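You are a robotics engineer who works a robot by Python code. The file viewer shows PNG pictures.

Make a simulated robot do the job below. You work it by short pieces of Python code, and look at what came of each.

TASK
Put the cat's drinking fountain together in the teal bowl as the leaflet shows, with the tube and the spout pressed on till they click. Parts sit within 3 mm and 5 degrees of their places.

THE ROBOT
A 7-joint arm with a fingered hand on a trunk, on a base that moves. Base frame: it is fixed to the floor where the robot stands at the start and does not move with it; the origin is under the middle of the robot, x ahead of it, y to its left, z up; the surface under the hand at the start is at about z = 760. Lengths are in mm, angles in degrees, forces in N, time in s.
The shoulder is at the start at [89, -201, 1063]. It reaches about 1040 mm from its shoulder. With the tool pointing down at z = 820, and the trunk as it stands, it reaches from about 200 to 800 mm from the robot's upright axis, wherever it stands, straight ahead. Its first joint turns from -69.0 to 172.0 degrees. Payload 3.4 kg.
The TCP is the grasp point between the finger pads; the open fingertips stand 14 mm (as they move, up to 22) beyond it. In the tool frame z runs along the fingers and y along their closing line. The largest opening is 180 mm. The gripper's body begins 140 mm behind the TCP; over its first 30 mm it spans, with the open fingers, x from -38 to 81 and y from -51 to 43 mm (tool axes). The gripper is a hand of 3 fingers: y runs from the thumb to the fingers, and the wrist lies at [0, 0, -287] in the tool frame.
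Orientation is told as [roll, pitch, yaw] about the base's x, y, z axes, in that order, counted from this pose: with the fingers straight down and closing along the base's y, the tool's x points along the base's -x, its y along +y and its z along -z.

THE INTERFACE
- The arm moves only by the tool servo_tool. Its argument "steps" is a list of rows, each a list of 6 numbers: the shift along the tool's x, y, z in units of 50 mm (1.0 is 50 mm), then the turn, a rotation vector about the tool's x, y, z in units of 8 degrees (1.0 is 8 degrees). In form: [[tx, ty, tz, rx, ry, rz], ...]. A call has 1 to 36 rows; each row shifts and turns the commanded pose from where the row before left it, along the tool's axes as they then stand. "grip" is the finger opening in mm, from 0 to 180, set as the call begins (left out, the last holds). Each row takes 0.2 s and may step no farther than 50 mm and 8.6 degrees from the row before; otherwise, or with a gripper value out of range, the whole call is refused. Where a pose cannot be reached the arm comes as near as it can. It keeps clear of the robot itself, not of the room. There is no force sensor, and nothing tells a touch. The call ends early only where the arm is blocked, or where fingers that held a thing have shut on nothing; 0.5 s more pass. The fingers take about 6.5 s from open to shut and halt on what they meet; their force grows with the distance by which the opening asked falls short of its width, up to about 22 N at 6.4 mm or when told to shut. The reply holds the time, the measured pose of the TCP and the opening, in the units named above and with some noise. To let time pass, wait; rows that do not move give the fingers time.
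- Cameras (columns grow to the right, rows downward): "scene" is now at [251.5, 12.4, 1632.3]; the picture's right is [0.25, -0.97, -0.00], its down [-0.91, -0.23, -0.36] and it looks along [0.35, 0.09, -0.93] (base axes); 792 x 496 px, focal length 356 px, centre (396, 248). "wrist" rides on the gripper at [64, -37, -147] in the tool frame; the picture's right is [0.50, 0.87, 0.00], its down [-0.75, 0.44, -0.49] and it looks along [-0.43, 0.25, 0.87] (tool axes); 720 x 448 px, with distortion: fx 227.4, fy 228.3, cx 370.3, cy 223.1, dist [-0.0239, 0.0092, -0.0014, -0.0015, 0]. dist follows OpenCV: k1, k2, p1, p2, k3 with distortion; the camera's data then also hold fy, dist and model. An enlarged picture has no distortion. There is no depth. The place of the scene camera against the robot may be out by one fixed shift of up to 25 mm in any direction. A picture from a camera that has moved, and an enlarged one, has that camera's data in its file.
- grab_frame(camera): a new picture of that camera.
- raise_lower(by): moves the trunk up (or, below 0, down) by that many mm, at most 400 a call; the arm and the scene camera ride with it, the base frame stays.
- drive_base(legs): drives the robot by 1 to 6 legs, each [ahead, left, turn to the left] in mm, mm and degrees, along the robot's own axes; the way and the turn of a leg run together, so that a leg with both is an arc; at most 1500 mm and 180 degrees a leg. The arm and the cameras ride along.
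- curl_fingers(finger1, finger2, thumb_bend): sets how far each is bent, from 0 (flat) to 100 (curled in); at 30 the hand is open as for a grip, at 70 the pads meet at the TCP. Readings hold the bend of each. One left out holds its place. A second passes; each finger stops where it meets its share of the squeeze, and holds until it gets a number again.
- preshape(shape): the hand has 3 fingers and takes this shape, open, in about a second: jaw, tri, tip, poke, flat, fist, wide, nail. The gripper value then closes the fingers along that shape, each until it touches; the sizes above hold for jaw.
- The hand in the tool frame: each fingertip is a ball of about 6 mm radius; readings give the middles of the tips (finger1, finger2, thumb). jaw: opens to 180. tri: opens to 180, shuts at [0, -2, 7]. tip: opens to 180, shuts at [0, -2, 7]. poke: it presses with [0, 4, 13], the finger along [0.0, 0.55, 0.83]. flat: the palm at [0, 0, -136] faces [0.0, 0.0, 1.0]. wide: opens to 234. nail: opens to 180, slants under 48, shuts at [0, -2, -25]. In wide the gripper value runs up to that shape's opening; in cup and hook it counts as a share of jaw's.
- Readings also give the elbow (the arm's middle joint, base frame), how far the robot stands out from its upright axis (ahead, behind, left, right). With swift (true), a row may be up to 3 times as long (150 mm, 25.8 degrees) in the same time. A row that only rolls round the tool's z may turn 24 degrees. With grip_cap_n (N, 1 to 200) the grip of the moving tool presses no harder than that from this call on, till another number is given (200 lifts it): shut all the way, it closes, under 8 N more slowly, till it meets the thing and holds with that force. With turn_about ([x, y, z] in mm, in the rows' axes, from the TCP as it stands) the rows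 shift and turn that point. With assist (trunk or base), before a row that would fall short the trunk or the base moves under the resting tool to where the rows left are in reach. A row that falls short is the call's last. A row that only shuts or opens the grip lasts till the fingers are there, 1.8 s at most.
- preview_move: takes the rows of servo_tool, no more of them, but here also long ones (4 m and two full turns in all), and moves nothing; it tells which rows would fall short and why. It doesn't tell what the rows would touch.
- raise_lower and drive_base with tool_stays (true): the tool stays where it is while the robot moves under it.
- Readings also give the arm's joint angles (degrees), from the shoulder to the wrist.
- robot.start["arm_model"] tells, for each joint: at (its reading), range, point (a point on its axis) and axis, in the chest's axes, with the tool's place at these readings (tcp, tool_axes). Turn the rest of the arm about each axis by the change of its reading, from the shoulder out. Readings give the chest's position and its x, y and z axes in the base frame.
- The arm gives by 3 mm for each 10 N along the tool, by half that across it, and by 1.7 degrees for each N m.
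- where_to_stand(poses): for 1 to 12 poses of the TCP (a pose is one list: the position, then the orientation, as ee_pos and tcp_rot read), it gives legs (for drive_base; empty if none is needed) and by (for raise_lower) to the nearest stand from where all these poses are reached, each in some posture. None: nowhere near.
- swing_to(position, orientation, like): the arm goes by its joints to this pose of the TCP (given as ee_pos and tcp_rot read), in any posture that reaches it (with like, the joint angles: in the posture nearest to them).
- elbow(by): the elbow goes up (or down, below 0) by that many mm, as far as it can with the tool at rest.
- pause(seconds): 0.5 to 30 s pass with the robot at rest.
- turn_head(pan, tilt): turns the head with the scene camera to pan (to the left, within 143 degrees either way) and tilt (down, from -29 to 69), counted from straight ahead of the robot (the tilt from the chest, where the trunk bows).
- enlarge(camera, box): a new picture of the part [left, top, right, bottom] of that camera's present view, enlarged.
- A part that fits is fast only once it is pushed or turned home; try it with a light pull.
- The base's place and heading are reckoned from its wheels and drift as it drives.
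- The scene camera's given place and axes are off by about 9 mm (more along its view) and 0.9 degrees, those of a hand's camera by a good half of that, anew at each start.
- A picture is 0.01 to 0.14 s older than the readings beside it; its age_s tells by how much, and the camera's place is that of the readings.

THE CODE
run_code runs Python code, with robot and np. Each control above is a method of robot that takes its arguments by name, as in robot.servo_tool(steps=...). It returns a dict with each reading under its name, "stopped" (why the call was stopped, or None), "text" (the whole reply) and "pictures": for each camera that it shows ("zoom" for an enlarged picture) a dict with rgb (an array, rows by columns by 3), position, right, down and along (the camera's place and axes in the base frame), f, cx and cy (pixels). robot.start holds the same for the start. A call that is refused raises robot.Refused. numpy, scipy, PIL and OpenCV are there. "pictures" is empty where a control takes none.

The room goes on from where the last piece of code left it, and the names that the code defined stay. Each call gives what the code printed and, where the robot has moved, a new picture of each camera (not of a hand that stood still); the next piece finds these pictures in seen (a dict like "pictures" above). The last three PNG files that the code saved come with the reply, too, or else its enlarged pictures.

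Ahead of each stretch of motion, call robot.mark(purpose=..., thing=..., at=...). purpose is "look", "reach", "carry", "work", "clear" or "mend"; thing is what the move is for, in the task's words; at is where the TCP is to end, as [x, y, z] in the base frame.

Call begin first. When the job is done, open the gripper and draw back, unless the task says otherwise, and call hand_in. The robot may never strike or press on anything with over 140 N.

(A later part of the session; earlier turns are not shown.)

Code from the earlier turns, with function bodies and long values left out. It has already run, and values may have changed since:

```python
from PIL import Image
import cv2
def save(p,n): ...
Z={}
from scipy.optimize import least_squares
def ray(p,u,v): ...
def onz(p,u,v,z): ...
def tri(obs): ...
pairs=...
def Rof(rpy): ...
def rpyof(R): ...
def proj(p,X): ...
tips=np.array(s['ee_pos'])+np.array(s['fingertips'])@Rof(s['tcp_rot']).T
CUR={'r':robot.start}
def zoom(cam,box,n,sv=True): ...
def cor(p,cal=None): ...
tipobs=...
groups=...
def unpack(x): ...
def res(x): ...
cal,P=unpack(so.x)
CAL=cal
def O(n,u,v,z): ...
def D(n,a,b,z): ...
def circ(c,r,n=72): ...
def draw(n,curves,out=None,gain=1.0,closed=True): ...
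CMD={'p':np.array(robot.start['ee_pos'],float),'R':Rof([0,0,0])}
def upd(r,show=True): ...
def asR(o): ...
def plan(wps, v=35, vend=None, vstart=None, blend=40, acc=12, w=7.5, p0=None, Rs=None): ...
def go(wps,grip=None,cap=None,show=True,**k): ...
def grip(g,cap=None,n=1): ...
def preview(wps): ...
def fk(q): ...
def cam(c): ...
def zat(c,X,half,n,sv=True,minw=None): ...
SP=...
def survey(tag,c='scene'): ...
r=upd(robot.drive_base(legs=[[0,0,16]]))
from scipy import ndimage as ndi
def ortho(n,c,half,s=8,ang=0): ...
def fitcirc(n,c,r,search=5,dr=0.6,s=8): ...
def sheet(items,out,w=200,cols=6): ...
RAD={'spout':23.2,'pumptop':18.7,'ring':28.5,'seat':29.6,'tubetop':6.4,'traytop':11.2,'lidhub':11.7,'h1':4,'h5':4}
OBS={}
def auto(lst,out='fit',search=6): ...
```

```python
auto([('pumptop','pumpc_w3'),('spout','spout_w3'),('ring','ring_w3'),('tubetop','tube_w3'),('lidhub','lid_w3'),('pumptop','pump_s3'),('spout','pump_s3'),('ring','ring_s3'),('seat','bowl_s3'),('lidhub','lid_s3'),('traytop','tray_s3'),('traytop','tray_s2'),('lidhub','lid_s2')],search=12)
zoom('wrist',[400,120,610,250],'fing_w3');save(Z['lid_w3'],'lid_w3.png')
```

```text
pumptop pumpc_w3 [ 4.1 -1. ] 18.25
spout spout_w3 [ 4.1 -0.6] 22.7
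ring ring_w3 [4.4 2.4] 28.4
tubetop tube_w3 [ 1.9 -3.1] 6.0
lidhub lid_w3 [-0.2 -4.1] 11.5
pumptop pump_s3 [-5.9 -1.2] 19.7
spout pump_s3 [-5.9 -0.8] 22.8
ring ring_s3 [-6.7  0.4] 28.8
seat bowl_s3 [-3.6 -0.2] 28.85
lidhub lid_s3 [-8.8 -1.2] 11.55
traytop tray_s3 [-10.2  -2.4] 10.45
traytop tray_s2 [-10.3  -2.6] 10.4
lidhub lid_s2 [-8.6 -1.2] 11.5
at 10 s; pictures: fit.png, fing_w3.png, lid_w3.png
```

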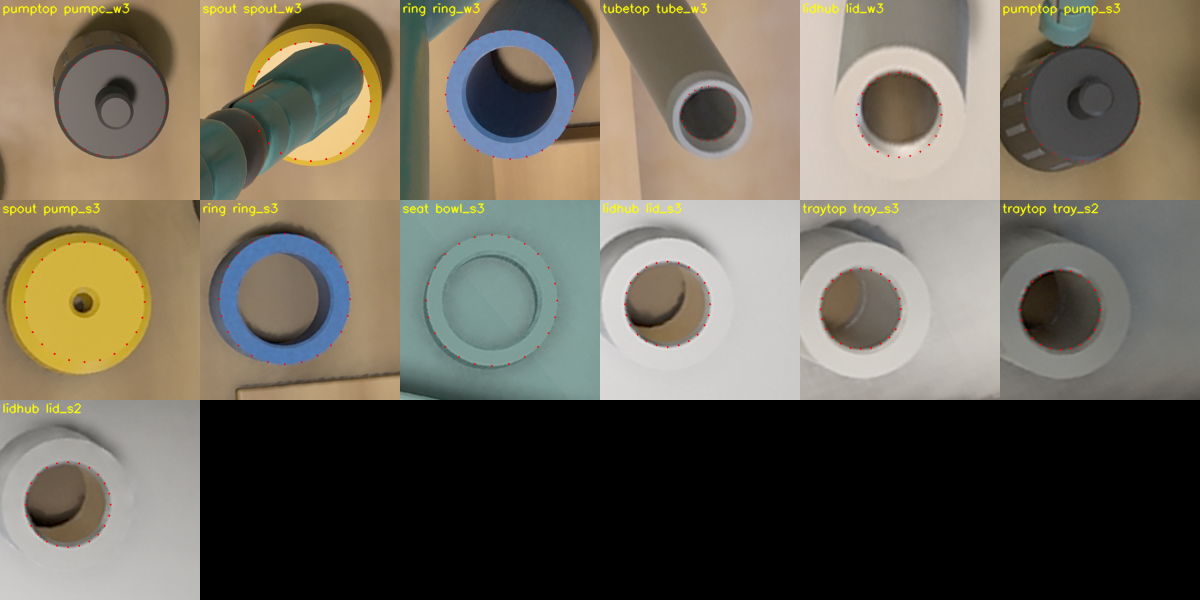

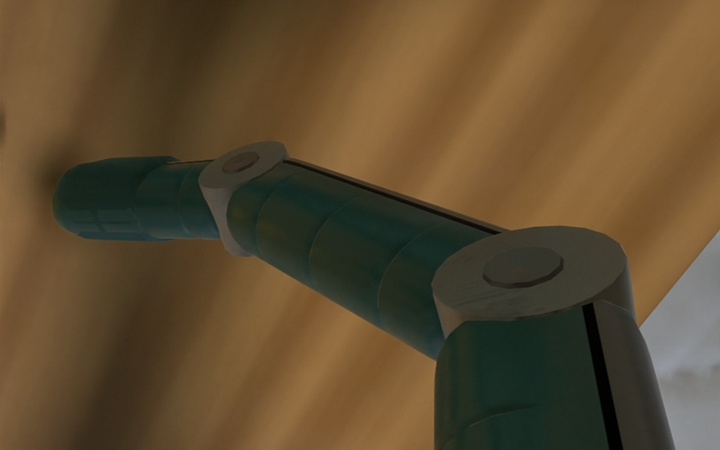

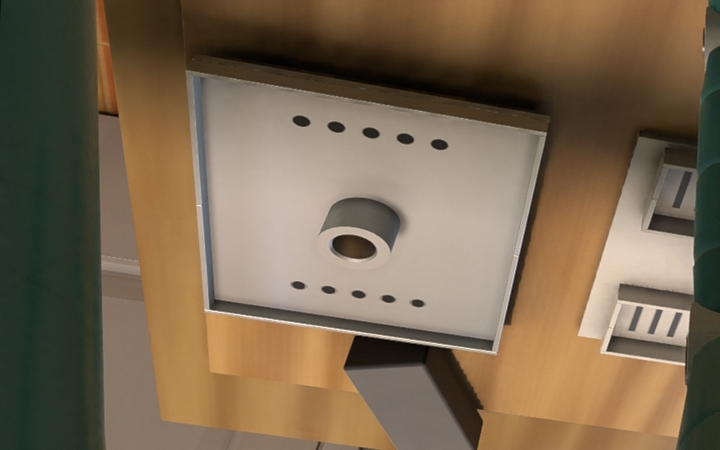

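```python
for k in [('pumptop','pump_s3'),('tubetop','tube_w3')]: OBS.pop(k,None)
OBS[('h1','lid_w3')]=(439.5,144.5,1);OBS[('h3','lid_w3')]=(371,133,1);OBS[('h5','lid_w3')]=(301.5,121,1);OBS[('lidFL','lid_w3')]=(547,131,1.5);OBS[('trayNL','lid_w3')]=(638,135,1.5);OBS[('trayNR','lid_w3')]=(577,336,1.5)
OBS[('nip','pumpc_w3')]=(380,256.5,1.5);OBS[('nip','pump_w2')]=(313,361,1.5);OBS[('nip','hand_s3')]=(377,344,1.5)
OBS[('pumptop','pumpc_w3')]=(378,235,2)
TIP=[(pn,u,v,tips[i],sg) for pn,u,v,i,sg in tipobs]
ODO=np.zeros(3);TURN_T=5.0;NZ={}
def cor(p,cal=None,odo=None,nz=None):
    c=(cal or CAL)[p['cam']];odo=ODO if odo is None else odo;nz=NZ if nz is None else nz
    c=c+nz.get((p['cam'],p['t']),0)
    R=np.c_[p['right'],p['down'],p['along']]; U,_,V=np.linalg.svd(R);R=U@V
    q=dict(p); pos=np.array(p['position'])+R@c[:3]
    R2=R@cv2.Rodrigues(np.radians(c[3:]))[0]
    if p['t']<TURN_T:
        Rz=cv2.Rodrigues(np.radians([0,0,odo[2]]))[0];pos=Rz@pos+[odo[0],odo[1],0];R2=Rz@R2
    q['position']=pos;q['right'],q['down'],q['along']=R2.T
    return q
def BA(show=()):
    global CAL,ODO,NZ
    names=sorted({k for k,_ in OBS if sum(1 for a,_ in OBS if a==k)>1});pics=sorted({n for _,n in OBS}|{t[0] for t in TIP});ts=sorted({(Z[n]['cam'],Z[n]['t']) for n in pics})
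    byp={n:[k for k in names if (k,n) in OBS] for n in pics}
    def un(x): return {'scene':x[:6],'wrist':x[6:12]},x[12:15],{t:x[15+6*i:21+6*i] for i,t in enumerate(ts)},{n:x[15+6*len(ts)+3*i:][:3] for i,n in enumerate(names)}
    def res(x,v=False):
        cal,odo,nz,Q=un(x);r=[];C={n:cor(Z[n],cal,odo,nz) for n in pics}
        for n in pics:
            if not byp[n]: continue
            o=np.array([OBS[(k,n)] for k in byp[n]]);e=(proj(C[n],[Q[k] for k in byp[n]])-o[:,:2])/o[:,2:];r+=list(e.ravel())
            if v:
                for k,ee in zip(byp[n],e):
                    if np.abs(ee).max()>2.5: print('big',k,n,ee)
        for pn,u,w,X,sg in TIP:
            if Z[pn]['t']<TURN_T: X=cv2.Rodrigues(np.radians([0,0,odo[2]]))[0]@X+[odo[0],odo[1],0]
            r+=list((proj(C[pn],X)[0]-[u,w])/sg)
        for g in groups.values():
            for a in g[1:]: r.append((Q[a][2]-Q[g[0]][2])/0.5)
        r+=list(cal['scene']/[12,12,14,.6,.6,.6])+list(cal['wrist']/[3,3,4,.35,.35,.35])+list(odo/[4,4,.5])
        for t in ts: r+=list(nz[t]/([.4,.4,.4,.08,.08,.08] if t[0]=='wrist' else [1,1,1,.08,.08,.08]))
        return np.array(r)
    x0=np.r_[CAL['scene'],CAL['wrist'],ODO,np.concatenate([NZ.get(t,np.zeros(6)) for t in ts]),np.concatenate([P[n] for n in names])]
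    so=least_squares(res,x0,loss='soft_l1',f_scale=2,x_scale='jac',max_nfev=25);CAL,ODO,NZ,Q=un(so.x);P.update(Q);res(so.x,True)
    sd=un(np.sqrt(np.diag(np.linalg.inv(so.jac.T@so.jac))))
    with np.printoptions(precision=2):
        print('cost',so.cost,len(so.fun)-len(so.x),CAL,sd[0],ODO)
        for t in ts[-14:]: print(t,NZ[t])
    for n in show: print(n,P[n],sd[3][n])
BA(['pumptop','nip','spout','ring','seat','tubetop','traytop','lidhub','h1','trayNL','leafB','boardc','bowlNR','lidFL'])
def toolray(n,u,v,r=None):
    r=r or CUR['r'];o,d=ray(cor(Z[n],odo=np.zeros(3),nz={}),u,v);R=Rof(r['tcp_rot']);return R.T@(o-r['ee_pos']),R.T@d
e=np.array([.866,.5,0]);nn=np.array([.5,-.866,0])
for nm,u,v,off in [('mid',523,265,9),('midout',627,262,8),('dist',240,162,8),('distout',286,150,7),('tip',80,200,0)]:
    o,d=toolray('fing_w3',u,v);X=o+d*(off-o@nn)/(d@nn);print(nm,round(X@e,1),round(X[2],1))
```

```text
cost 21.99660397855012 120 {'scene': array([ -9.77, -12.08,   2.46,  -0.05,  -0.09,   0.52]), 'wrist': array([-1.36,  1.29,  7.18,  0.12, -0.58,  0.14])} {'scene': array([2.63, 2.72, 2.67, 0.16, 0.15, 0.22]), 'wrist': array([0.9 , 0.76, 0.99, 0.13, 0.16, 0.2 ])} [-0.28 -0.2  -0.52]
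('scene', 0) [-0.89  0.37 -0.17 -0.06 -0.07  0.03]
('scene', 3.9) [-0.17  0.45 -0.27 -0.06 -0.02  0.01]
('scene', 5.4) [ 0.43 -0.43  0.19  0.06  0.04 -0.02]
('scene', 10.2) [ 0.52 -0.47  0.26  0.06  0.05 -0.  ]
('wrist', 0) [ 0.07 -0.02 -0.19 -0.01 -0.03 -0.03]
('wrist', 5.4) [ 0.13  0.08  0.09 -0.03  0.02  0.03]
('wrist', 10.2) [-0.23 -0.03  0.15  0.04 -0.02  0.  ]
pumptop [469.7 201.8 793.5] [0.6 0.7 1.8]
nip [470.1 201.6 803.4] [0.6 0.6 1.8]
spout [400.8 158.2 783.7] [0.7 0.8 1.7]
ring [316.   23.5 784.2] [1.1 1.2 1.6]
seat [365.6 373.  774.9] [1.2 1.2 2.3]
tubetop [624.8 -30.6 862.1] [1.5 1.1 2.8]
traytop [ 598.  -188.   791.1] [1.7 1.6 2.5]
lidhub [ 403.7 -203.9  793.5] [1.6 1.7 1.9]
h1 [ 429.9 -131.6  778.7] [1.3 1.4 1.8]
trayNL [ 518.6 -102.3  772.6] [1.3 1.5 2.1]
leafB [705.8 407.1 763.2] [2.4 2.9 3.7]
boardc [299.  -17.8 766.2] [1.4 1.5 3.3]
bowlNR [254.7 316.9 861.3] [1.9 2.5 2.9]
lidFL [474.9 -97.8 783.8] [1.2 1.3 2. ]
mid 68.9 -77.4
midout 74.4 -81.3
dist 62.0 -27.1
distout 68.0 -28.6
tip 40.2 9.8
at 10 s; pictures: none, as the robot has not moved
```

```python
robot.mark(purpose='reach',thing='pump',at=[470,201.7,789])
CMD['p']=CMD['p']+[-0.4,0.9,0.2];CMD['R']=Rof([-0.2,-0.05,-101])
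go([([470,201.7,850],-101),([470,201.7,789],-101)],grip=56,v=25,acc=6)
zat('wrist',P['pumptop'],45,'pump_w4');zat('scene',P['pumptop'],60,'pump_s4',False)
zat('wrist',P['spout'],45,'spout_w4');zat('wrist',P['ring'],45,'ring_w4',False);zat('wrist',[625,-30,820],70,'tube_w4',False)
grip(30,cap=14)
zat('wrist',P['pumptop'],45,'pump_w5');zat('scene',P['pumptop'],60,'pump_s5',False)
```

```text
t 12.3 stopped None pos [470.8, 202.2, 789.4] rot [0.0, 0.2, -101.0] cmd [470.  201.7 789. ] [   0.    0. -101.] open 55.8
  tips [[30.3, 16.8, 7.2], [-29.9, 17.3, 7.2], [-0.5, -34.0, 6.8]] bend [58.0, 58.0, 58.0] J [75.6, 14.5, -103.6, 97.6, 72.0, -75.2, 114.0] chest [9.2, -0.7, 1284.7] base [-3.1, -0.6, 15.6]
t 13.5 stopped None pos [470.6, 202.1, 789.3] rot [0.0, 0.2, -101.0] cmd [470.  201.7 789. ] [   0.    0. -101.] open 37.9
  tips [[20.5, 11.7, 6.0], [-21.4, 12.4, 5.9], [-0.2, -22.3, 5.6]] bend [63.0, 62.0, 62.0] J [75.6, 14.5, -103.6, 97.7, 72.0, -75.2, 114.0] chest [9.2, -0.6, 1284.7] base [-3.1, -0.6, 15.6]
at 13 s; pictures: scene, wrist, pump_w4.png, spout_w4.png, pump_w5.png
```

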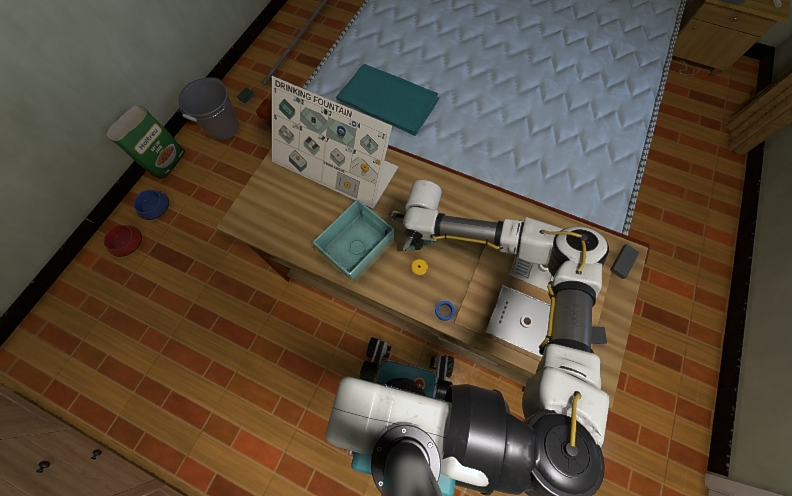

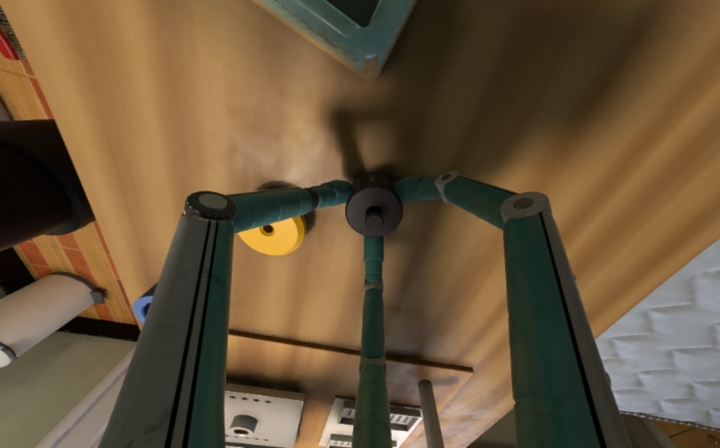

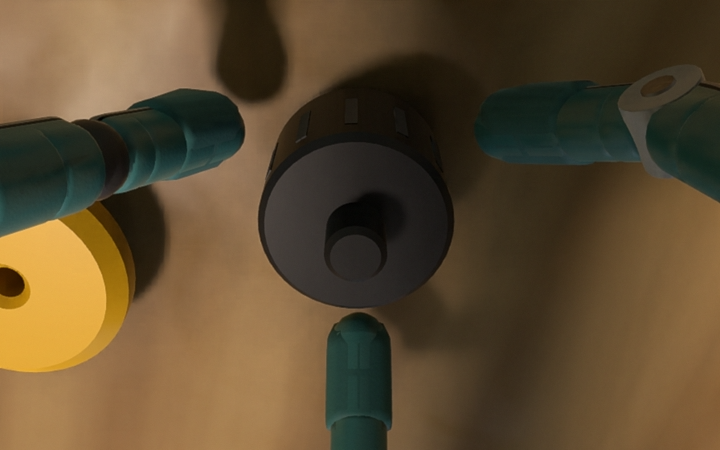

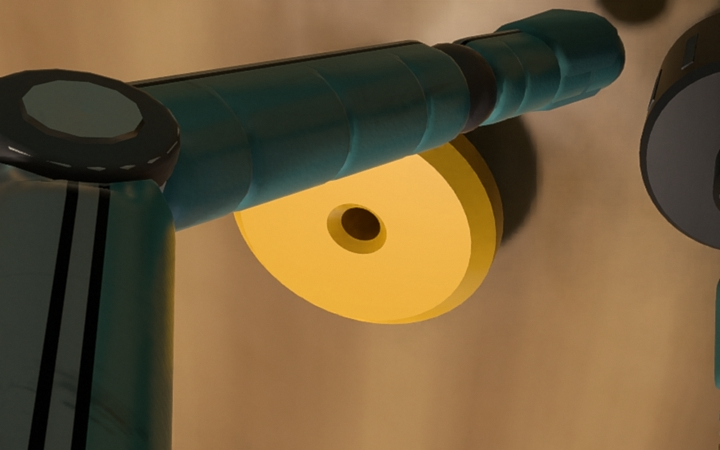

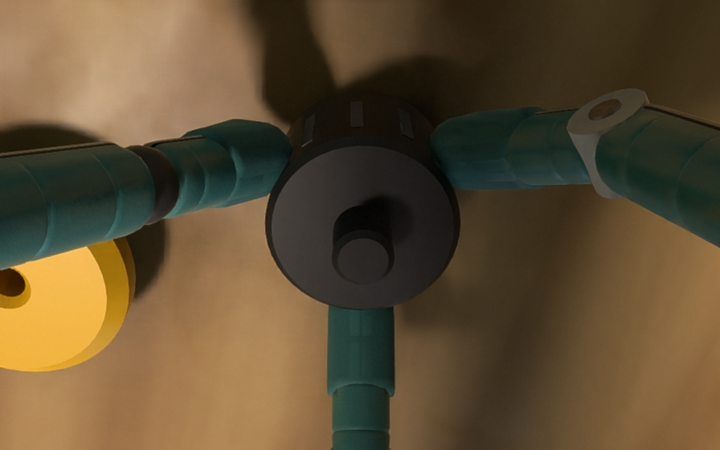

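```python
robot.mark(purpose='carry',thing='pump',at=[365.6,373,795])
go([([470,201.7,935],-101),([365.3,372.7,935],-101),([365.3,372.7,880],-101)],v=30,acc=8,blend=35)
zat('wrist',P['seat']+[0,0,15],75,'seat_w6');zat('scene',P['seat']+[0,0,50],90,'seat_s6');zat('wrist',CMD['p'],40,'held_w6')
```

```text
t 17.4 stopped None pos [367.0, 373.4, 878.2] rot [0.1, 0.2, -100.9] cmd [365.3 372.7 880. ] [   0.    0. -101.] open 38.3
  tips [[20.2, 12.1, 5.8], [-20.9, 11.3, 6.9], [-0.2, -22.3, 5.6]] bend [63.0, 62.0, 62.0] J [81.0, -10.3, -98.3, 85.1, 80.2, -82.7, 123.3] chest [8.8, 2.4, 1285.9] base [-3.1, -0.6, 15.6]
at 17 s; pictures: scene, wrist, seat_w6.png, seat_s6.png, held_w6.png
```

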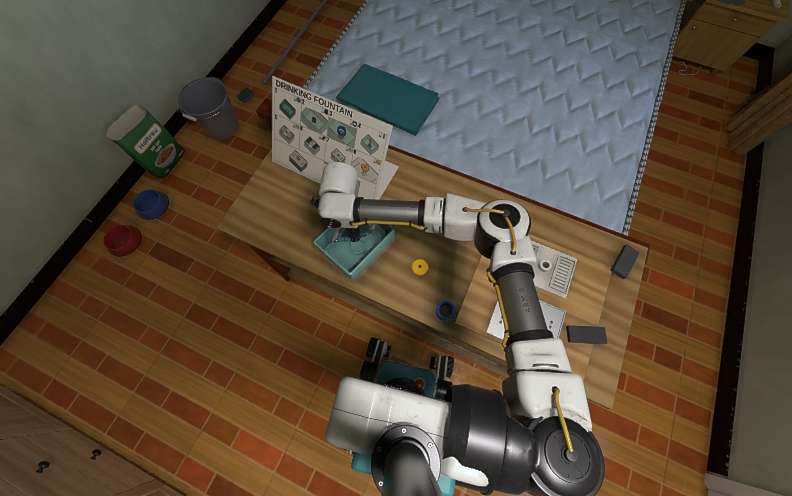

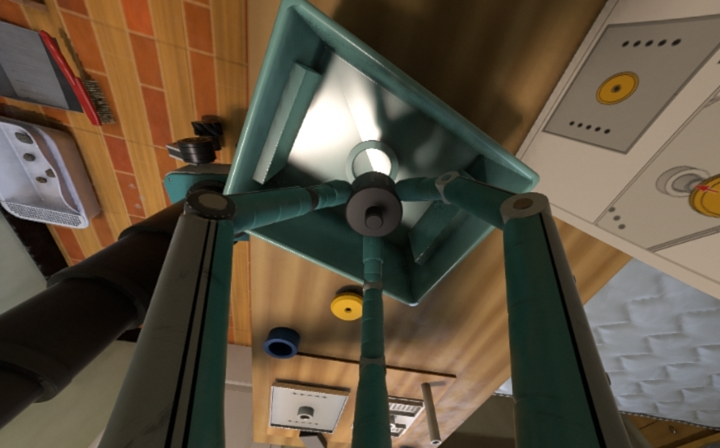

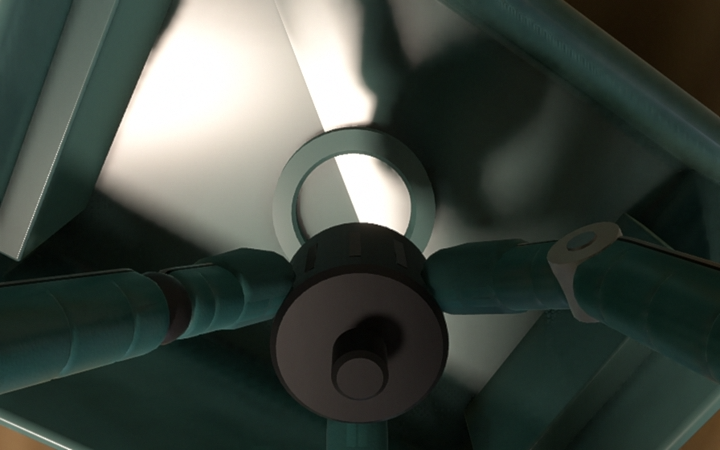

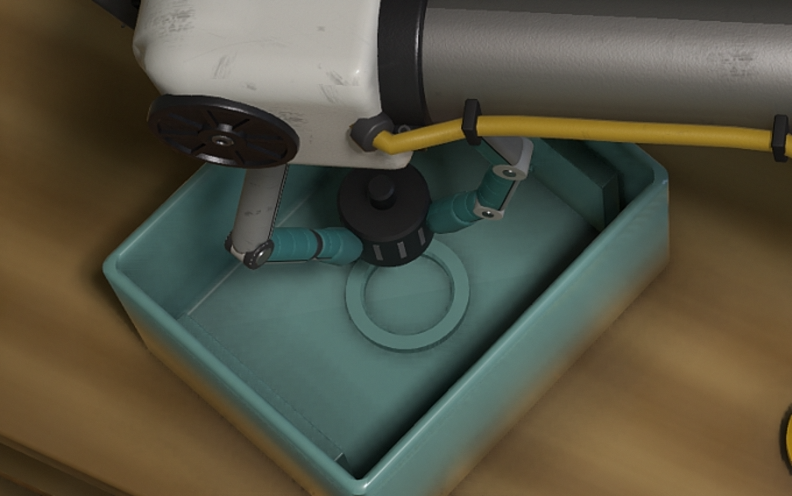

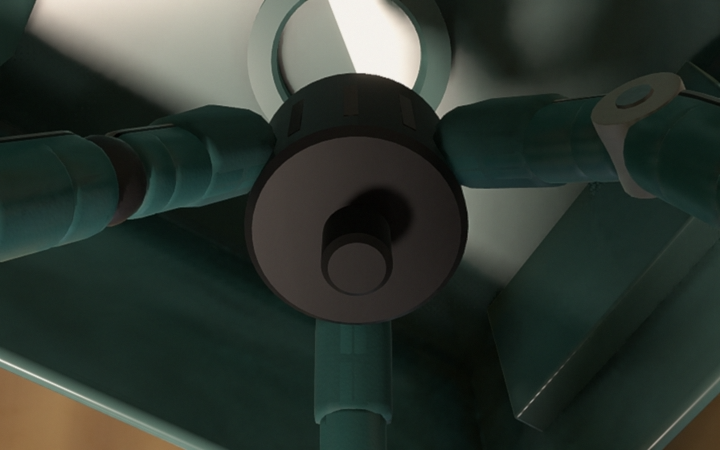

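```python
zat('wrist',P['spout'],50,'spout_w6',False);zat('wrist',P['ring'],50,'ring_w6',False);zat('scene',P['spout'],50,'spout_s6',False);zat('scene',P['ring'],50,'ring_s6',False)
OBS[('nip','pump_w4')]=(355,257,1.5)
RAD['nip']=4.8
P['held']=np.array([367,373.4,892.3]);RAD['held']=4.8
auto([('seat','seat_w6'),('seat','seat_s6'),('spout','spout_w6'),('ring','ring_w6'),('spout','spout_s6'),('ring','ring_s6'),('spout','spout_w4'),('nip','pump_w4'),('nip','pumpc_w3'),('held','held_w6'),('held','seat_s6')],search=3)
BA(['pumptop','nip','spout','ring','seat','held','tubetop','traytop','lidhub','leafB'])
print(tri([(cor(Z[n],nz={}),*OBS[('seat',n)][:2]) for n in('seat_w6','seat_s6')]),tri([(cor(Z[n],nz={}),*OBS[('held',n)][:2]) for n in('held_w6','seat_s6')]))
```

```text
seat seat_w6 [-1.8 -0.6] 29.1
seat seat_s6 [-2.2  0.1] 29.05
spout spout_w6 [-1.6 -1.7] 23.1
ring ring_w6 [-2.1 -1.9] 29.05
spout spout_s6 [-2.2  0.4] 23.0
ring ring_s6 [-2.2  0.4] 29.05
spout spout_w4 [-0.9 -1.6] 23.1
nip pump_w4 [-0.6 -1.8] 4.85
nip pumpc_w3 [-0.2 -0.2] 4.85
held held_w6 [-1.4 -2.9] 4.9
held seat_s6 [-1.9 -0.9] 5.75
cost 26.264569914536914 137 {'scene': array([ -8.36, -11.92,   2.89,  -0.05,  -0.15,   0.35]), 'wrist': array([-1.45,  1.19,  7.22,  0.12, -0.49, -0.01])} {'scene': array([2.43, 2.58, 2.02, 0.15, 0.13, 0.15]), 'wrist': array([0.74, 0.69, 0.97, 0.1 , 0.12, 0.15])} [-0.23  0.06 -0.52]
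('scene', 0) [-1.2   0.43 -0.21 -0.07 -0.08  0.03]
('scene', 3.9) [-0.15  0.49 -0.17 -0.07 -0.03  0.01]
('scene', 5.4) [ 0.37 -0.3   0.22  0.04  0.03 -0.02]
('scene', 10.2) [ 0.46 -0.35  0.28  0.05  0.04  0.  ]
('scene', 17.4) [ 0.32 -0.34 -0.11  0.04  0.04 -0.02]
('wrist', 0) [-0.02  0.03 -0.26 -0.01 -0.04 -0.02]
('wrist', 5.4) [ 0.19  0.07  0.05 -0.02  0.03  0.04]
('wrist', 10.2) [-0.69  0.21  0.14  0.01 -0.08  0.01]
('wrist', 12.3) [ 0.11 -0.44  0.    0.04  0.01 -0.  ]
('wrist', 17.4) [ 0.23  0.1   0.11 -0.01  0.06 -0.02]
pumptop [469.1 201.6 794. ] [0.5 0.6 1.4]
nip [469.3 201.3 804.5] [0.5 0.5 1.3]
spout [400.4 157.8 784.4] [0.6 0.6 1.2]
ring [316.1  23.  784.9] [0.9 0.8 1.2]
seat [364.6 372.5 775. ] [0.7 0.7 1.5]
held [365.8 371.4 893.6] [0.7 0.7 1.3]
tubetop [624.7 -30.1 862.4] [1.3 1.  2.6]
traytop [ 598.5 -187.4  791.5] [1.4 1.3 2.3]
lidhub [ 404.4 -203.8  794.4] [1.3 1.2 1.5]
leafB [704.2 407.5 763.8] [2.1 2.7 3.4]
(array([363.6, 372.6, 774.6]), [0.4, 0.4]) (array([364.8, 371.6, 893.6]), [0.5, 0.5])
at 17 s; pictures: fit.png
```

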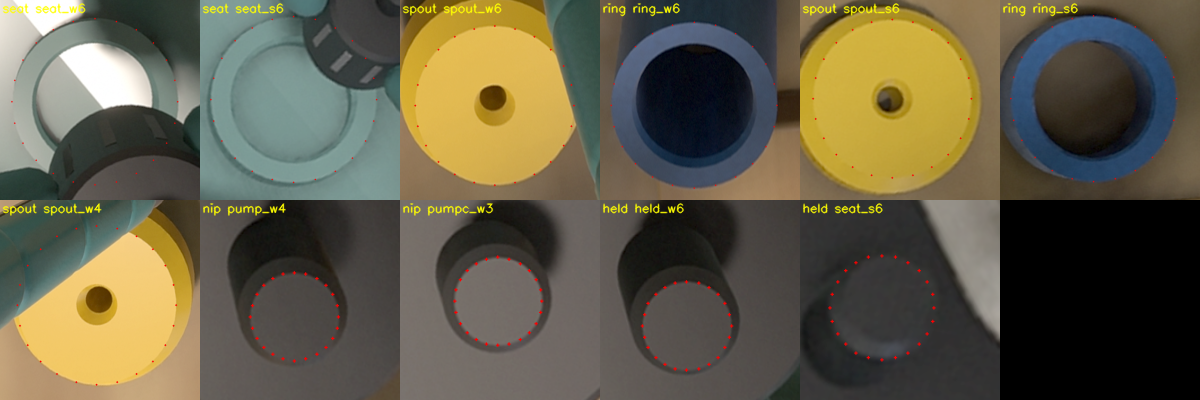

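```python
del OBS[('held','held_w6')],OBS[('held','seat_s6')]
go([([364.1,373.8,809],-101)],v=18,acc=5)
zat('wrist',P['seat']+[0,0,20],45,'seat_w7');zat('scene',P['seat']+[0,0,20],50,'seat_s7')
def meas(k,ns,c=None,r=None,search=3,dr=0.6):
    obs=[]
    for n in ns:
        rr=(r[n] if isinstance(r,dict) else r) or RAD[k]
        X,rf,vis=fitcirc(n,P[k] if c is None else np.array(c,float),rr,search,dr);p=cor(Z[n]);obs.append((p,*proj(p,X)[0]));IT.append((k+' '+n,vis));print(' ',k,n,X,round(rf,2))
    if len(ns)>1: X,e=tri(obs);print(k,'=>',X,e)
    return X
IT=[];a=meas('seat',['seat_w7','seat_s7']);b=meas('held',['seat_w7','seat_s7'],c=[364,372.5,822.6],r={'seat_w7':4.85,'seat_s7':5.7});sheet(IT,'fit')
```

```text
t 19.3 stopped None pos [363.1, 373.2, 808.5] rot [0.1, 0.0, -100.8] cmd [364.1 373.8 809. ] [   0.    0. -101.] open 38.3
  tips [[20.2, 12.1, 5.8], [-20.9, 11.3, 6.9], [-0.2, -22.3, 5.6]] bend [63.0, 62.0, 62.0] J [75.6, -11.9, -103.5, 80.1, 76.3, -77.6, 121.9] chest [8.7, 2.3, 1286.2] base [-3.1, -0.6, 15.6]
  seat seat_w7 [364.  374.3 775. ] 28.25
  seat seat_s7 [363.  372.6 775. ] 28.9
seat => [364.1 373.4 772.1] [0.3, 0.3]
  held seat_w7 [363.6 371.1 822.6] 4.9
  held seat_s7 [361.6 372.1 822.6] 5.4
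held => [362.4 371.8 823.5] [1.0, 1.0]
at 19 s; pictures: scene, wrist, seat_w7.png, seat_s7.png, fit.png
```

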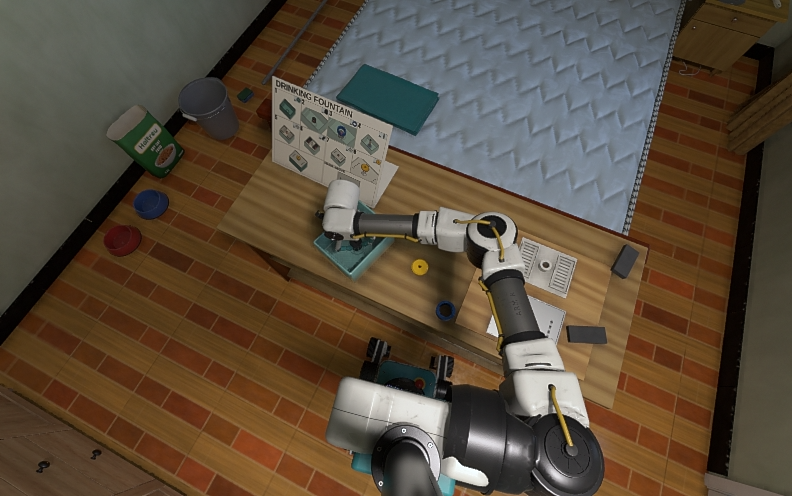

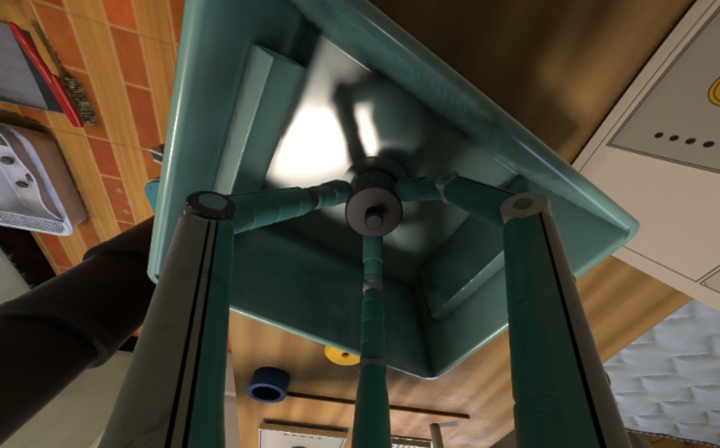

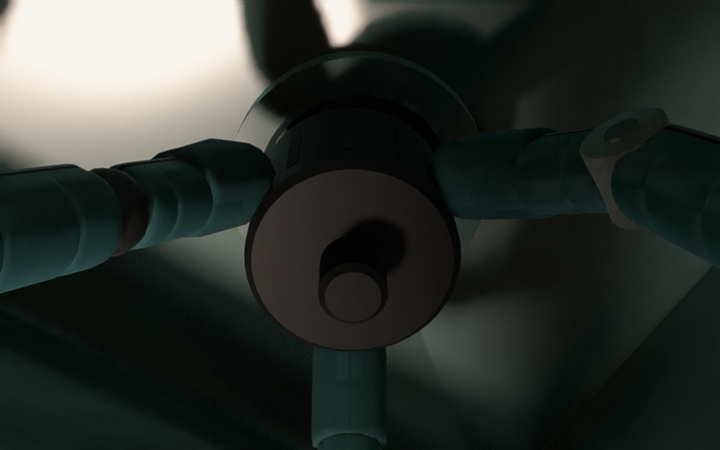

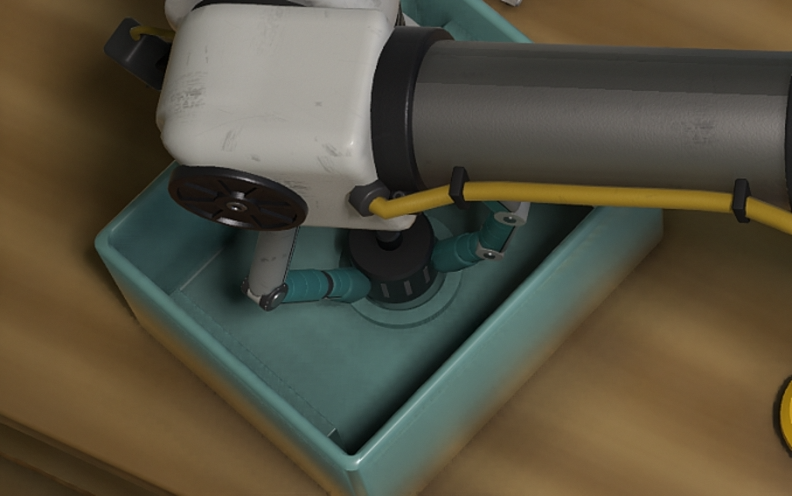

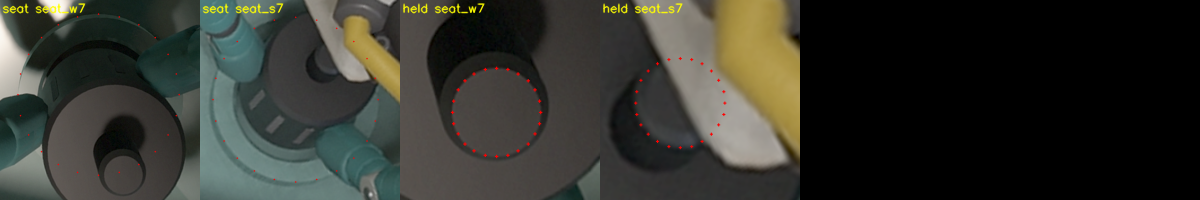

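```python
p0=robot.start['pictures']['wrist'];Rc0=np.c_[p0['right'],p0['down'],p0['along']]
RCT=np.c_[[.5,.866025,0],[-.7537,.4351,-.4925],[-.4265,.2463,.8703]]
def camtcp(p):
    R=np.c_[p['right'],p['down'],p['along']]@RCT.T;return np.array(p['position'])-R@[64,-37,-147],rpyof(R)
for n in('wpump','pump_w2','pump_w3','pump_w4','pump_w5','seat_w6','seat_w7'):
    with np.printoptions(precision=2): print(n,*camtcp(Z[n]))
go([([365,374.9,804],-101),([365,374.9,794.5],-101)],v=4,acc=3,blend=2)
zat('wrist',P['seat']+[0,0,20],45,'seat_w8',False);zat('scene',P['seat']+[0,0,20],50,'seat_s8',False)
print(*camtcp(Z['seat_w8']))
IT=[];b=meas('held',['seat_w8'],c=[364.5,372.5,809],r=4.85)
c=P['seat'];cs=[circ(c,29),circ([*c[:2],799],18.5)]
draw('seat_w8',cs,gain=2);draw('seat_s8',cs,gain=1.5)
```

```text
wpump [ 524.45  -20.61 1096.82] [0.06 0.01 0.04]
pump_w2 [ 510.75  119.99 1097.6 ] [ 0.16  0.09 15.73]
pump_w3 [467.16 203.99 905.66] [  -0.28   -0.05 -100.86]
pump_w4 [471.18 201.84 790.07] [   0.01    0.3  -101.08]
pump_w5 [471.05 201.84 789.97] [   0.      0.3  -101.09]
seat_w6 [365.41 373.02 879.11] [   0.15    0.25 -100.91]
seat_w7 [363.4  373.3  809.19] [   0.12    0.09 -100.97]
t 20.4 stopped None pos [364.3, 375.5, 796.6] rot [0.2, 0.0, -100.9] cmd [365.  374.9 794.5] [   0.    0. -101.] open 38.3
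  tips [[20.2, 12.1, 5.8], [-20.9, 11.3, 6.9], [-0.2, -22.3, 5.6]] bend [63.0, 62.0, 62.0] J [74.5, -12.4, -104.2, 78.3, 75.6, -76.8, 121.1] chest [8.6, 2.0, 1286.2] base [-3.1, -0.6, 15.6]
[365.1 373.5 796.8] [   0.1    0.1 -100.9]
  held seat_w8 [365.4 370.4 809. ] 4.95
at 20 s; pictures: scene, wrist, seat_w8_d.png, seat_s8_d.png
```

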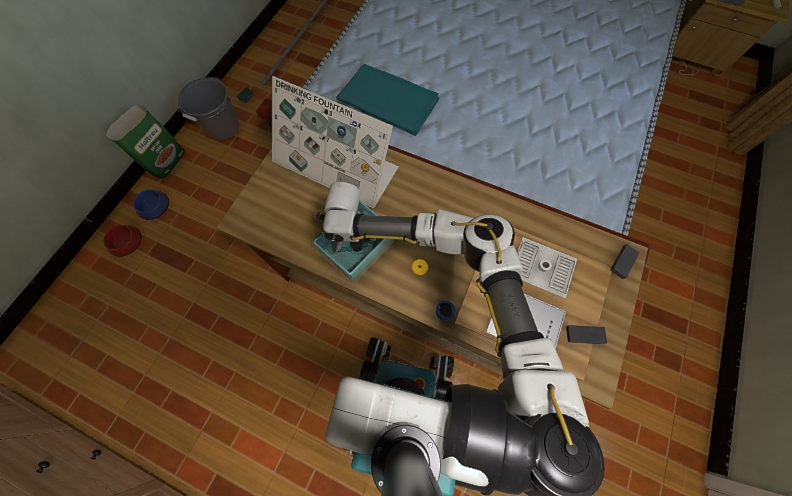

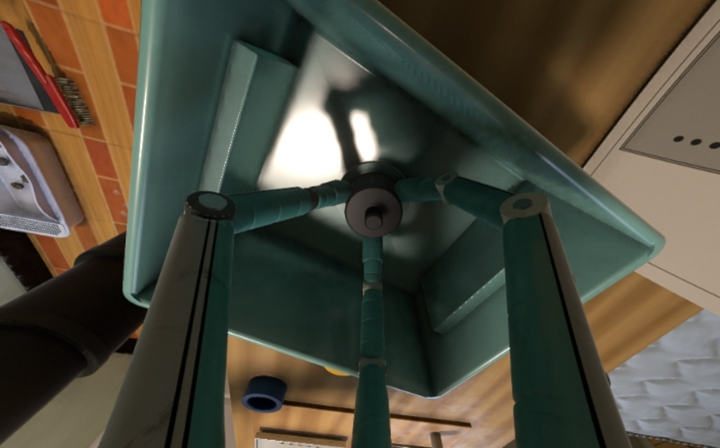

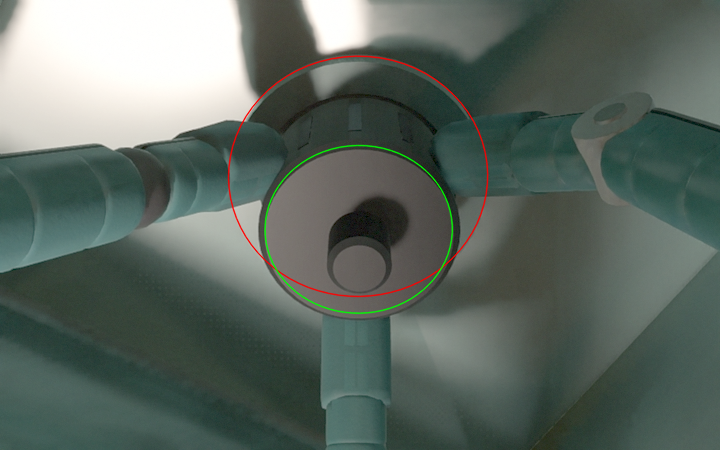

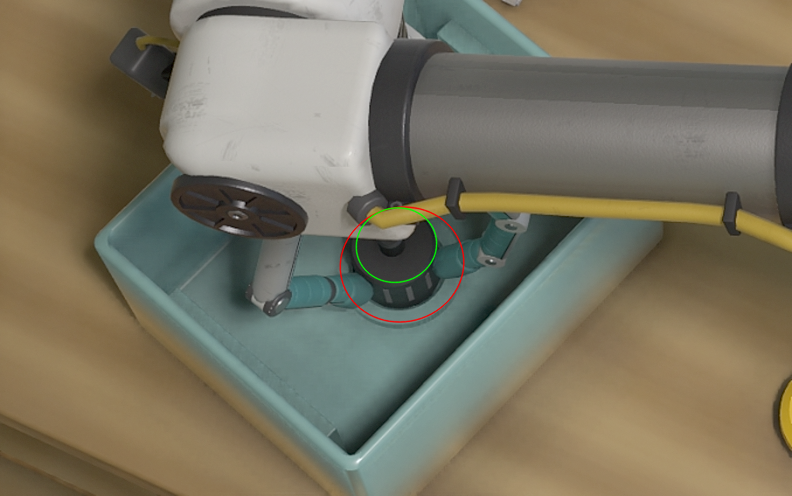

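```python
robot.mark(purpose='clear',thing='pump',at=[365,375,900])
grip(48)
zat('wrist',P['seat']+[0,0,20],45,'seat_w9',False);zat('scene',P['seat']+[0,0,20],50,'seat_s9',False)
robot.mark(purpose='reach',thing='blue ring',at=[316.6,24.5,783.5])
go([([365,374.9,915],-101),([345,230,915],-101),([316.6,24.5,860],-101),([316.6,24.5,825],-101)],grip=74,v=36,acc=9,blend=35)
zat('wrist',P['ring'],50,'ring_w10');zat('scene',P['seat']+[0,0,20],50,'seat_s10');zat('scene',P['ring'],50,'ring_s10',False)
IT=[];meas('ring',['ring_w10']);print(*camtcp(Z['ring_w10']));meas('seat',['seat_s10']);meas('held',['seat_w9','seat_s10'],c=[364.5,372.5,810],r={'seat_w9':4.85,'seat_s10':5.7});sheet(IT,'fit')
```

```text
t 21.6 stopped None pos [363.7, 373.2, 794.7] rot [0.1, 0.0, -100.8] cmd [365.  374.9 794.5] [   0.    0. -101.] open 48.3
  tips [[25.2, 15.0, 7.1], [-24.8, 14.4, 7.5], [-0.3, -28.4, 6.3]] bend [60.0, 60.0, 59.0] J [74.3, -12.3, -104.3, 78.3, 75.4, -76.6, 121.0] chest [8.6, 2.1, 1286.2] base [-3.2, -0.6, 15.6]
t 25.7 stopped None pos [318.1, 26.2, 825.0] rot [0.1, 0.1, -100.8] cmd [316.6  24.5 825. ] [   0.    0. -101.] open 73.4
  tips [[37.2, 22.4, 7.1], [-37.0, 22.1, 8.2], [-0.4, -42.5, 7.5]] bend [54.0, 54.0, 54.0] J [76.1, 38.3, -113.3, 141.4, 56.6, -80.3, 135.2] chest [9.7, -3.4, 1285.9] base [-3.2, -0.6, 15.6]
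  ring ring_w10 [314.4  22.3 784.9] 29.05
[318.4  25.1 825.5] [   0.1    0.1 -100.9]
  seat seat_s10 [362.9 372.5 775. ] 29.05
  held seat_w9 [365.1 371.2 810. ] 4.9
  held seat_s10 [362.8 373.7 810. ] 5.6
held => [363.3 372.9 812.5] [1.3, 1.3]
at 26 s; pictures: scene, wrist, ring_w10.png, seat_s10.png, fit.png
```

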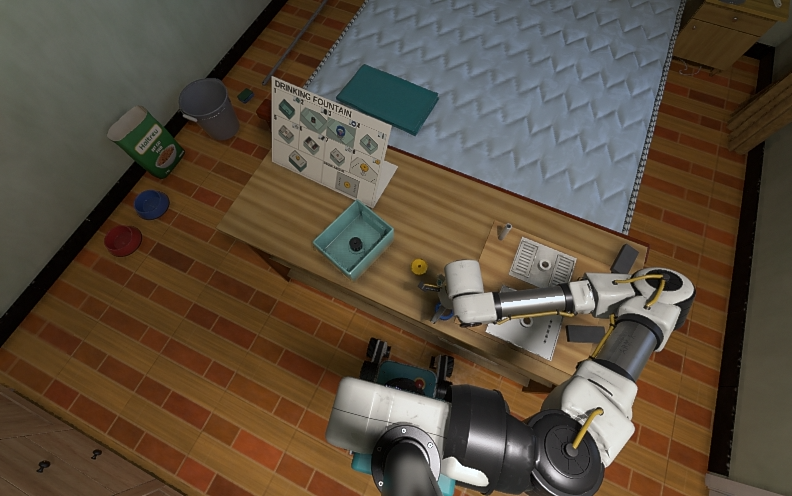

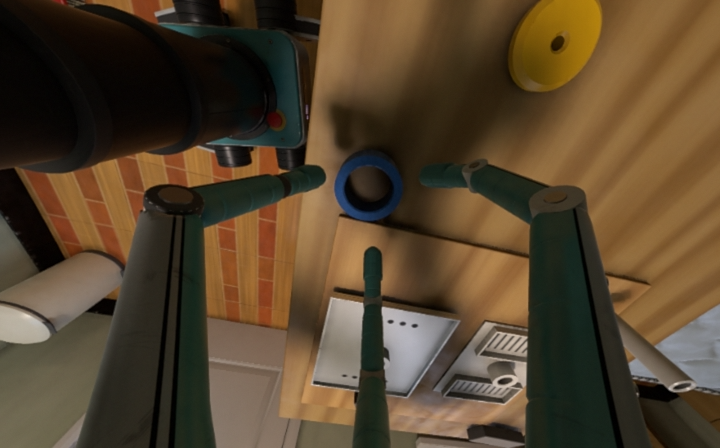

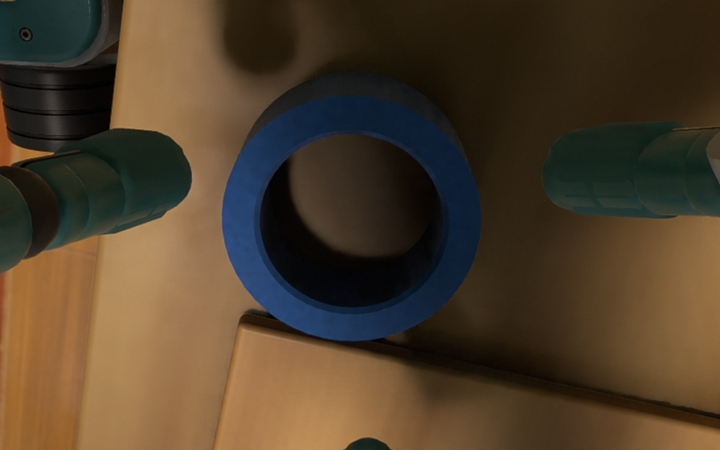

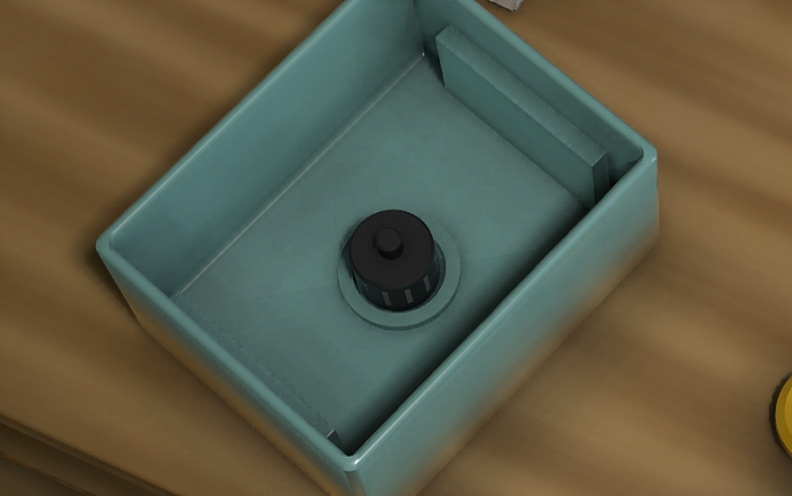

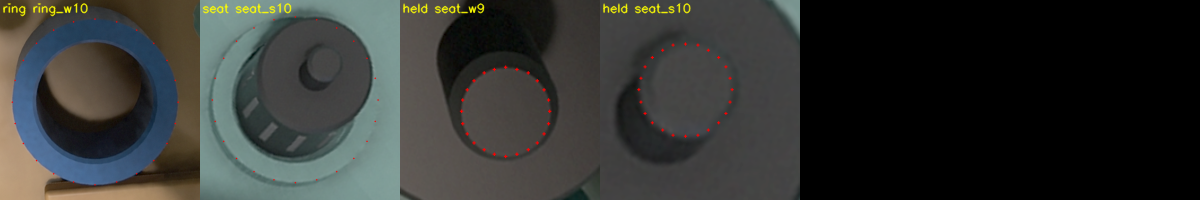

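```python
go([([314.0,23.2,784],-101)],v=15,acc=5)
zat('wrist',P['ring'],50,'ring_w11',False)
grip(50,cap=10)
zat('wrist',P['ring'],50,'ring_w12')
IT=[];meas('ring',['ring_w11']);print(*camtcp(Z['ring_w11']));meas('ring',['ring_w12']);print(*camtcp(Z['ring_w12']))
zat('wrist',P['spout'],50,'spout_w12');zat('wrist',P['traytop'],110,'tray_w12');zat('wrist',P['lidhub'],100,'lid_w12',False);zat('wrist',P['tubetop'],50,'tube_w12',False)
```

```text
t 27.3 stopped None pos [312.7, 23.1, 783.6] rot [0.1, 0.0, -100.8] cmd [314.   23.2 784. ] [   0.    0. -101.] open 73.4
  tips [[37.2, 22.4, 7.1], [-37.0, 22.1, 8.2], [-0.4, -42.5, 7.5]] bend [54.0, 54.0, 54.0] J [71.3, 37.8, -116.0, 137.7, 50.4, -78.4, 134.5] chest [9.7, -3.4, 1285.9] base [-3.1, -0.6, 15.6]
t 28.3 stopped None pos [313.0, 23.2, 783.4] rot [0.1, 0.1, -100.8] cmd [314.   23.2 784. ] [   0.    0. -101.] open 54.4
  tips [[28.1, 16.0, 7.3], [-28.8, 15.9, 7.1], [-0.3, -33.5, 6.6]] bend [59.0, 59.0, 57.0] J [71.3, 37.8, -116.0, 137.7, 50.3, -78.3, 134.5] chest [9.7, -3.5, 1285.9] base [-3.2, -0.6, 15.6]
  ring ring_w11 [315.2  23.1 784.9] 28.9
[314.9  23.2 783.4] [   0.1    0.1 -100.9]
  ring ring_w12 [313.1  22.8 784.9] 29.1
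[315.2  23.3 783.3] [   0.1    0.2 -100.9]
at 28 s; pictures: scene, wrist, ring_w12.png, spout_w12.png, tray_w12.png
```

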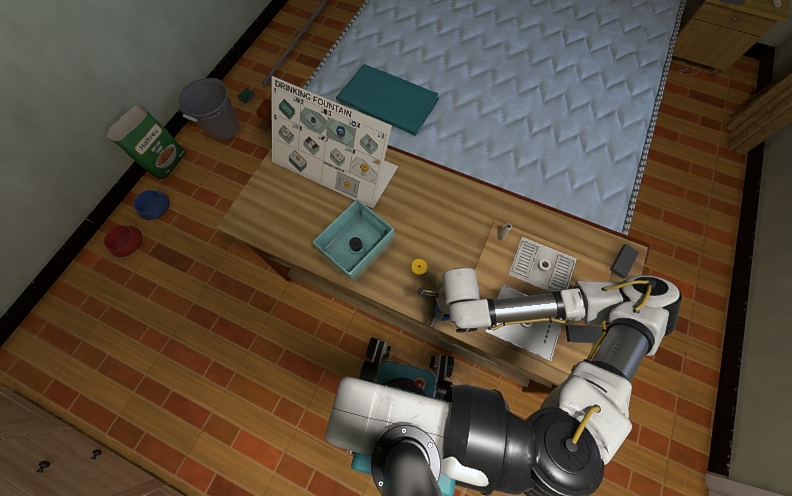

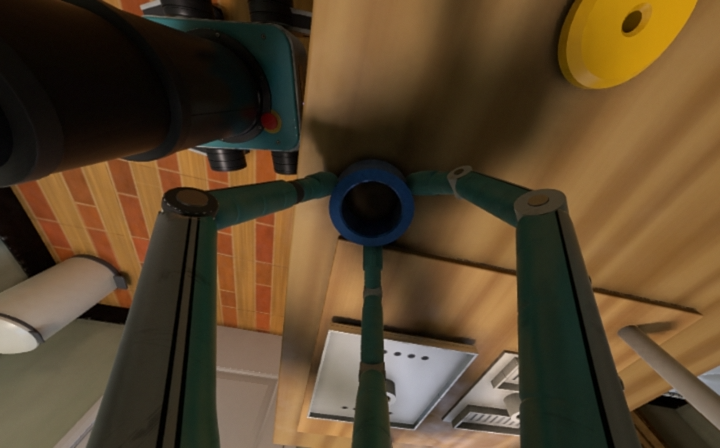

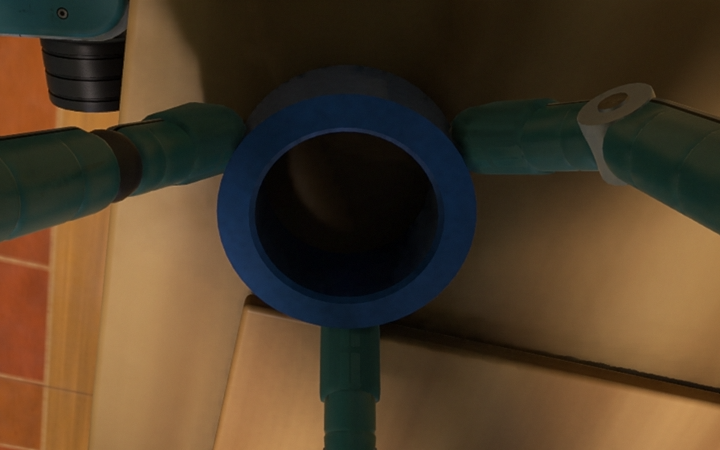

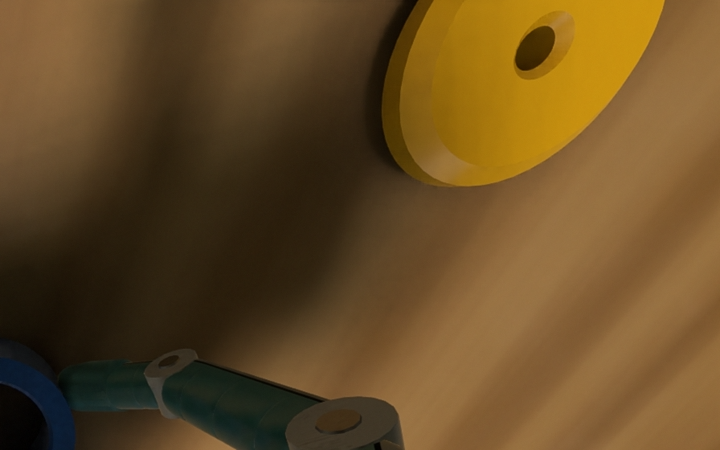

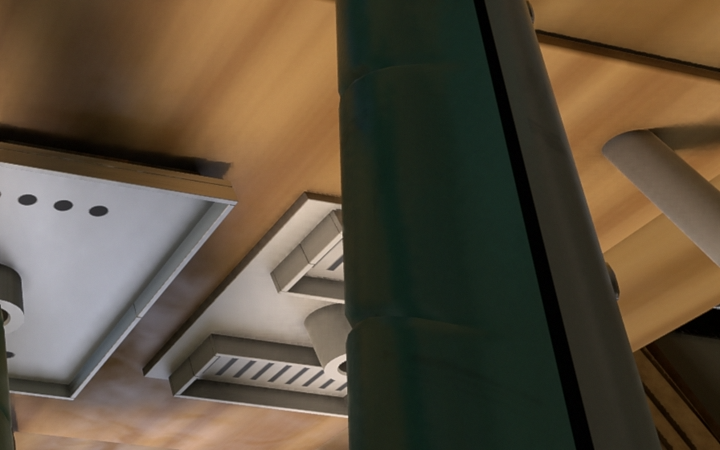

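```python
robot.mark(purpose='carry',thing='blue ring',at=[366,373,796])
go([([314,23.2,830],-101),([340,200,915],-101),([366,373.5,915],-101),([366,373.5,830],-101)],v=32,acc=7,blend=30)
zat('wrist',[364.5,372.5,820],45,'ring_w13');zat('scene',[364.5,372.5,815],50,'ring_s13')
IT=[];print(*camtcp(Z['ring_w13']));meas('ring',['ring_w13','ring_s13'],c=[364.5,372.5,831.6],r=29);meas('held',['ring_w13'],c=[364.5,372.5,811.8],r=4.85);meas('seat',['ring_s13']);sheet(IT,'fit',w=300,cols=4)
```

```text
t 32.8 stopped None pos [366.3, 373.2, 830.7] rot [0.1, 0.0, -100.8] cmd [366.  373.5 830. ] [   0.    0. -101.] open 54.4
  tips [[28.1, 16.0, 7.3], [-27.3, 15.7, 6.4], [-0.3, -33.5, 6.6]] bend [59.0, 59.0, 58.0] J [77.4, -11.3, -101.9, 81.7, 77.6, -79.2, 122.1] chest [9.0, 3.1, 1287.2] base [-3.1, -0.6, 15.6]
[366.3 373.7 831.1] [   0.1    0.2 -101. ]
  ring ring_w13 [364.6 372.9 831.6] 29.45
  ring ring_s13 [363.5 373.9 831.6] 29.15
ring => [363.8 373.5 832.6] [0.6, 0.6]
  held ring_w13 [364.6 373.8 811.8] 4.9
  seat ring_s13 [363.5 373.3 775. ] 29.9
at 33 s; pictures: scene, wrist, ring_w13.png, ring_s13.png, fit.png
```

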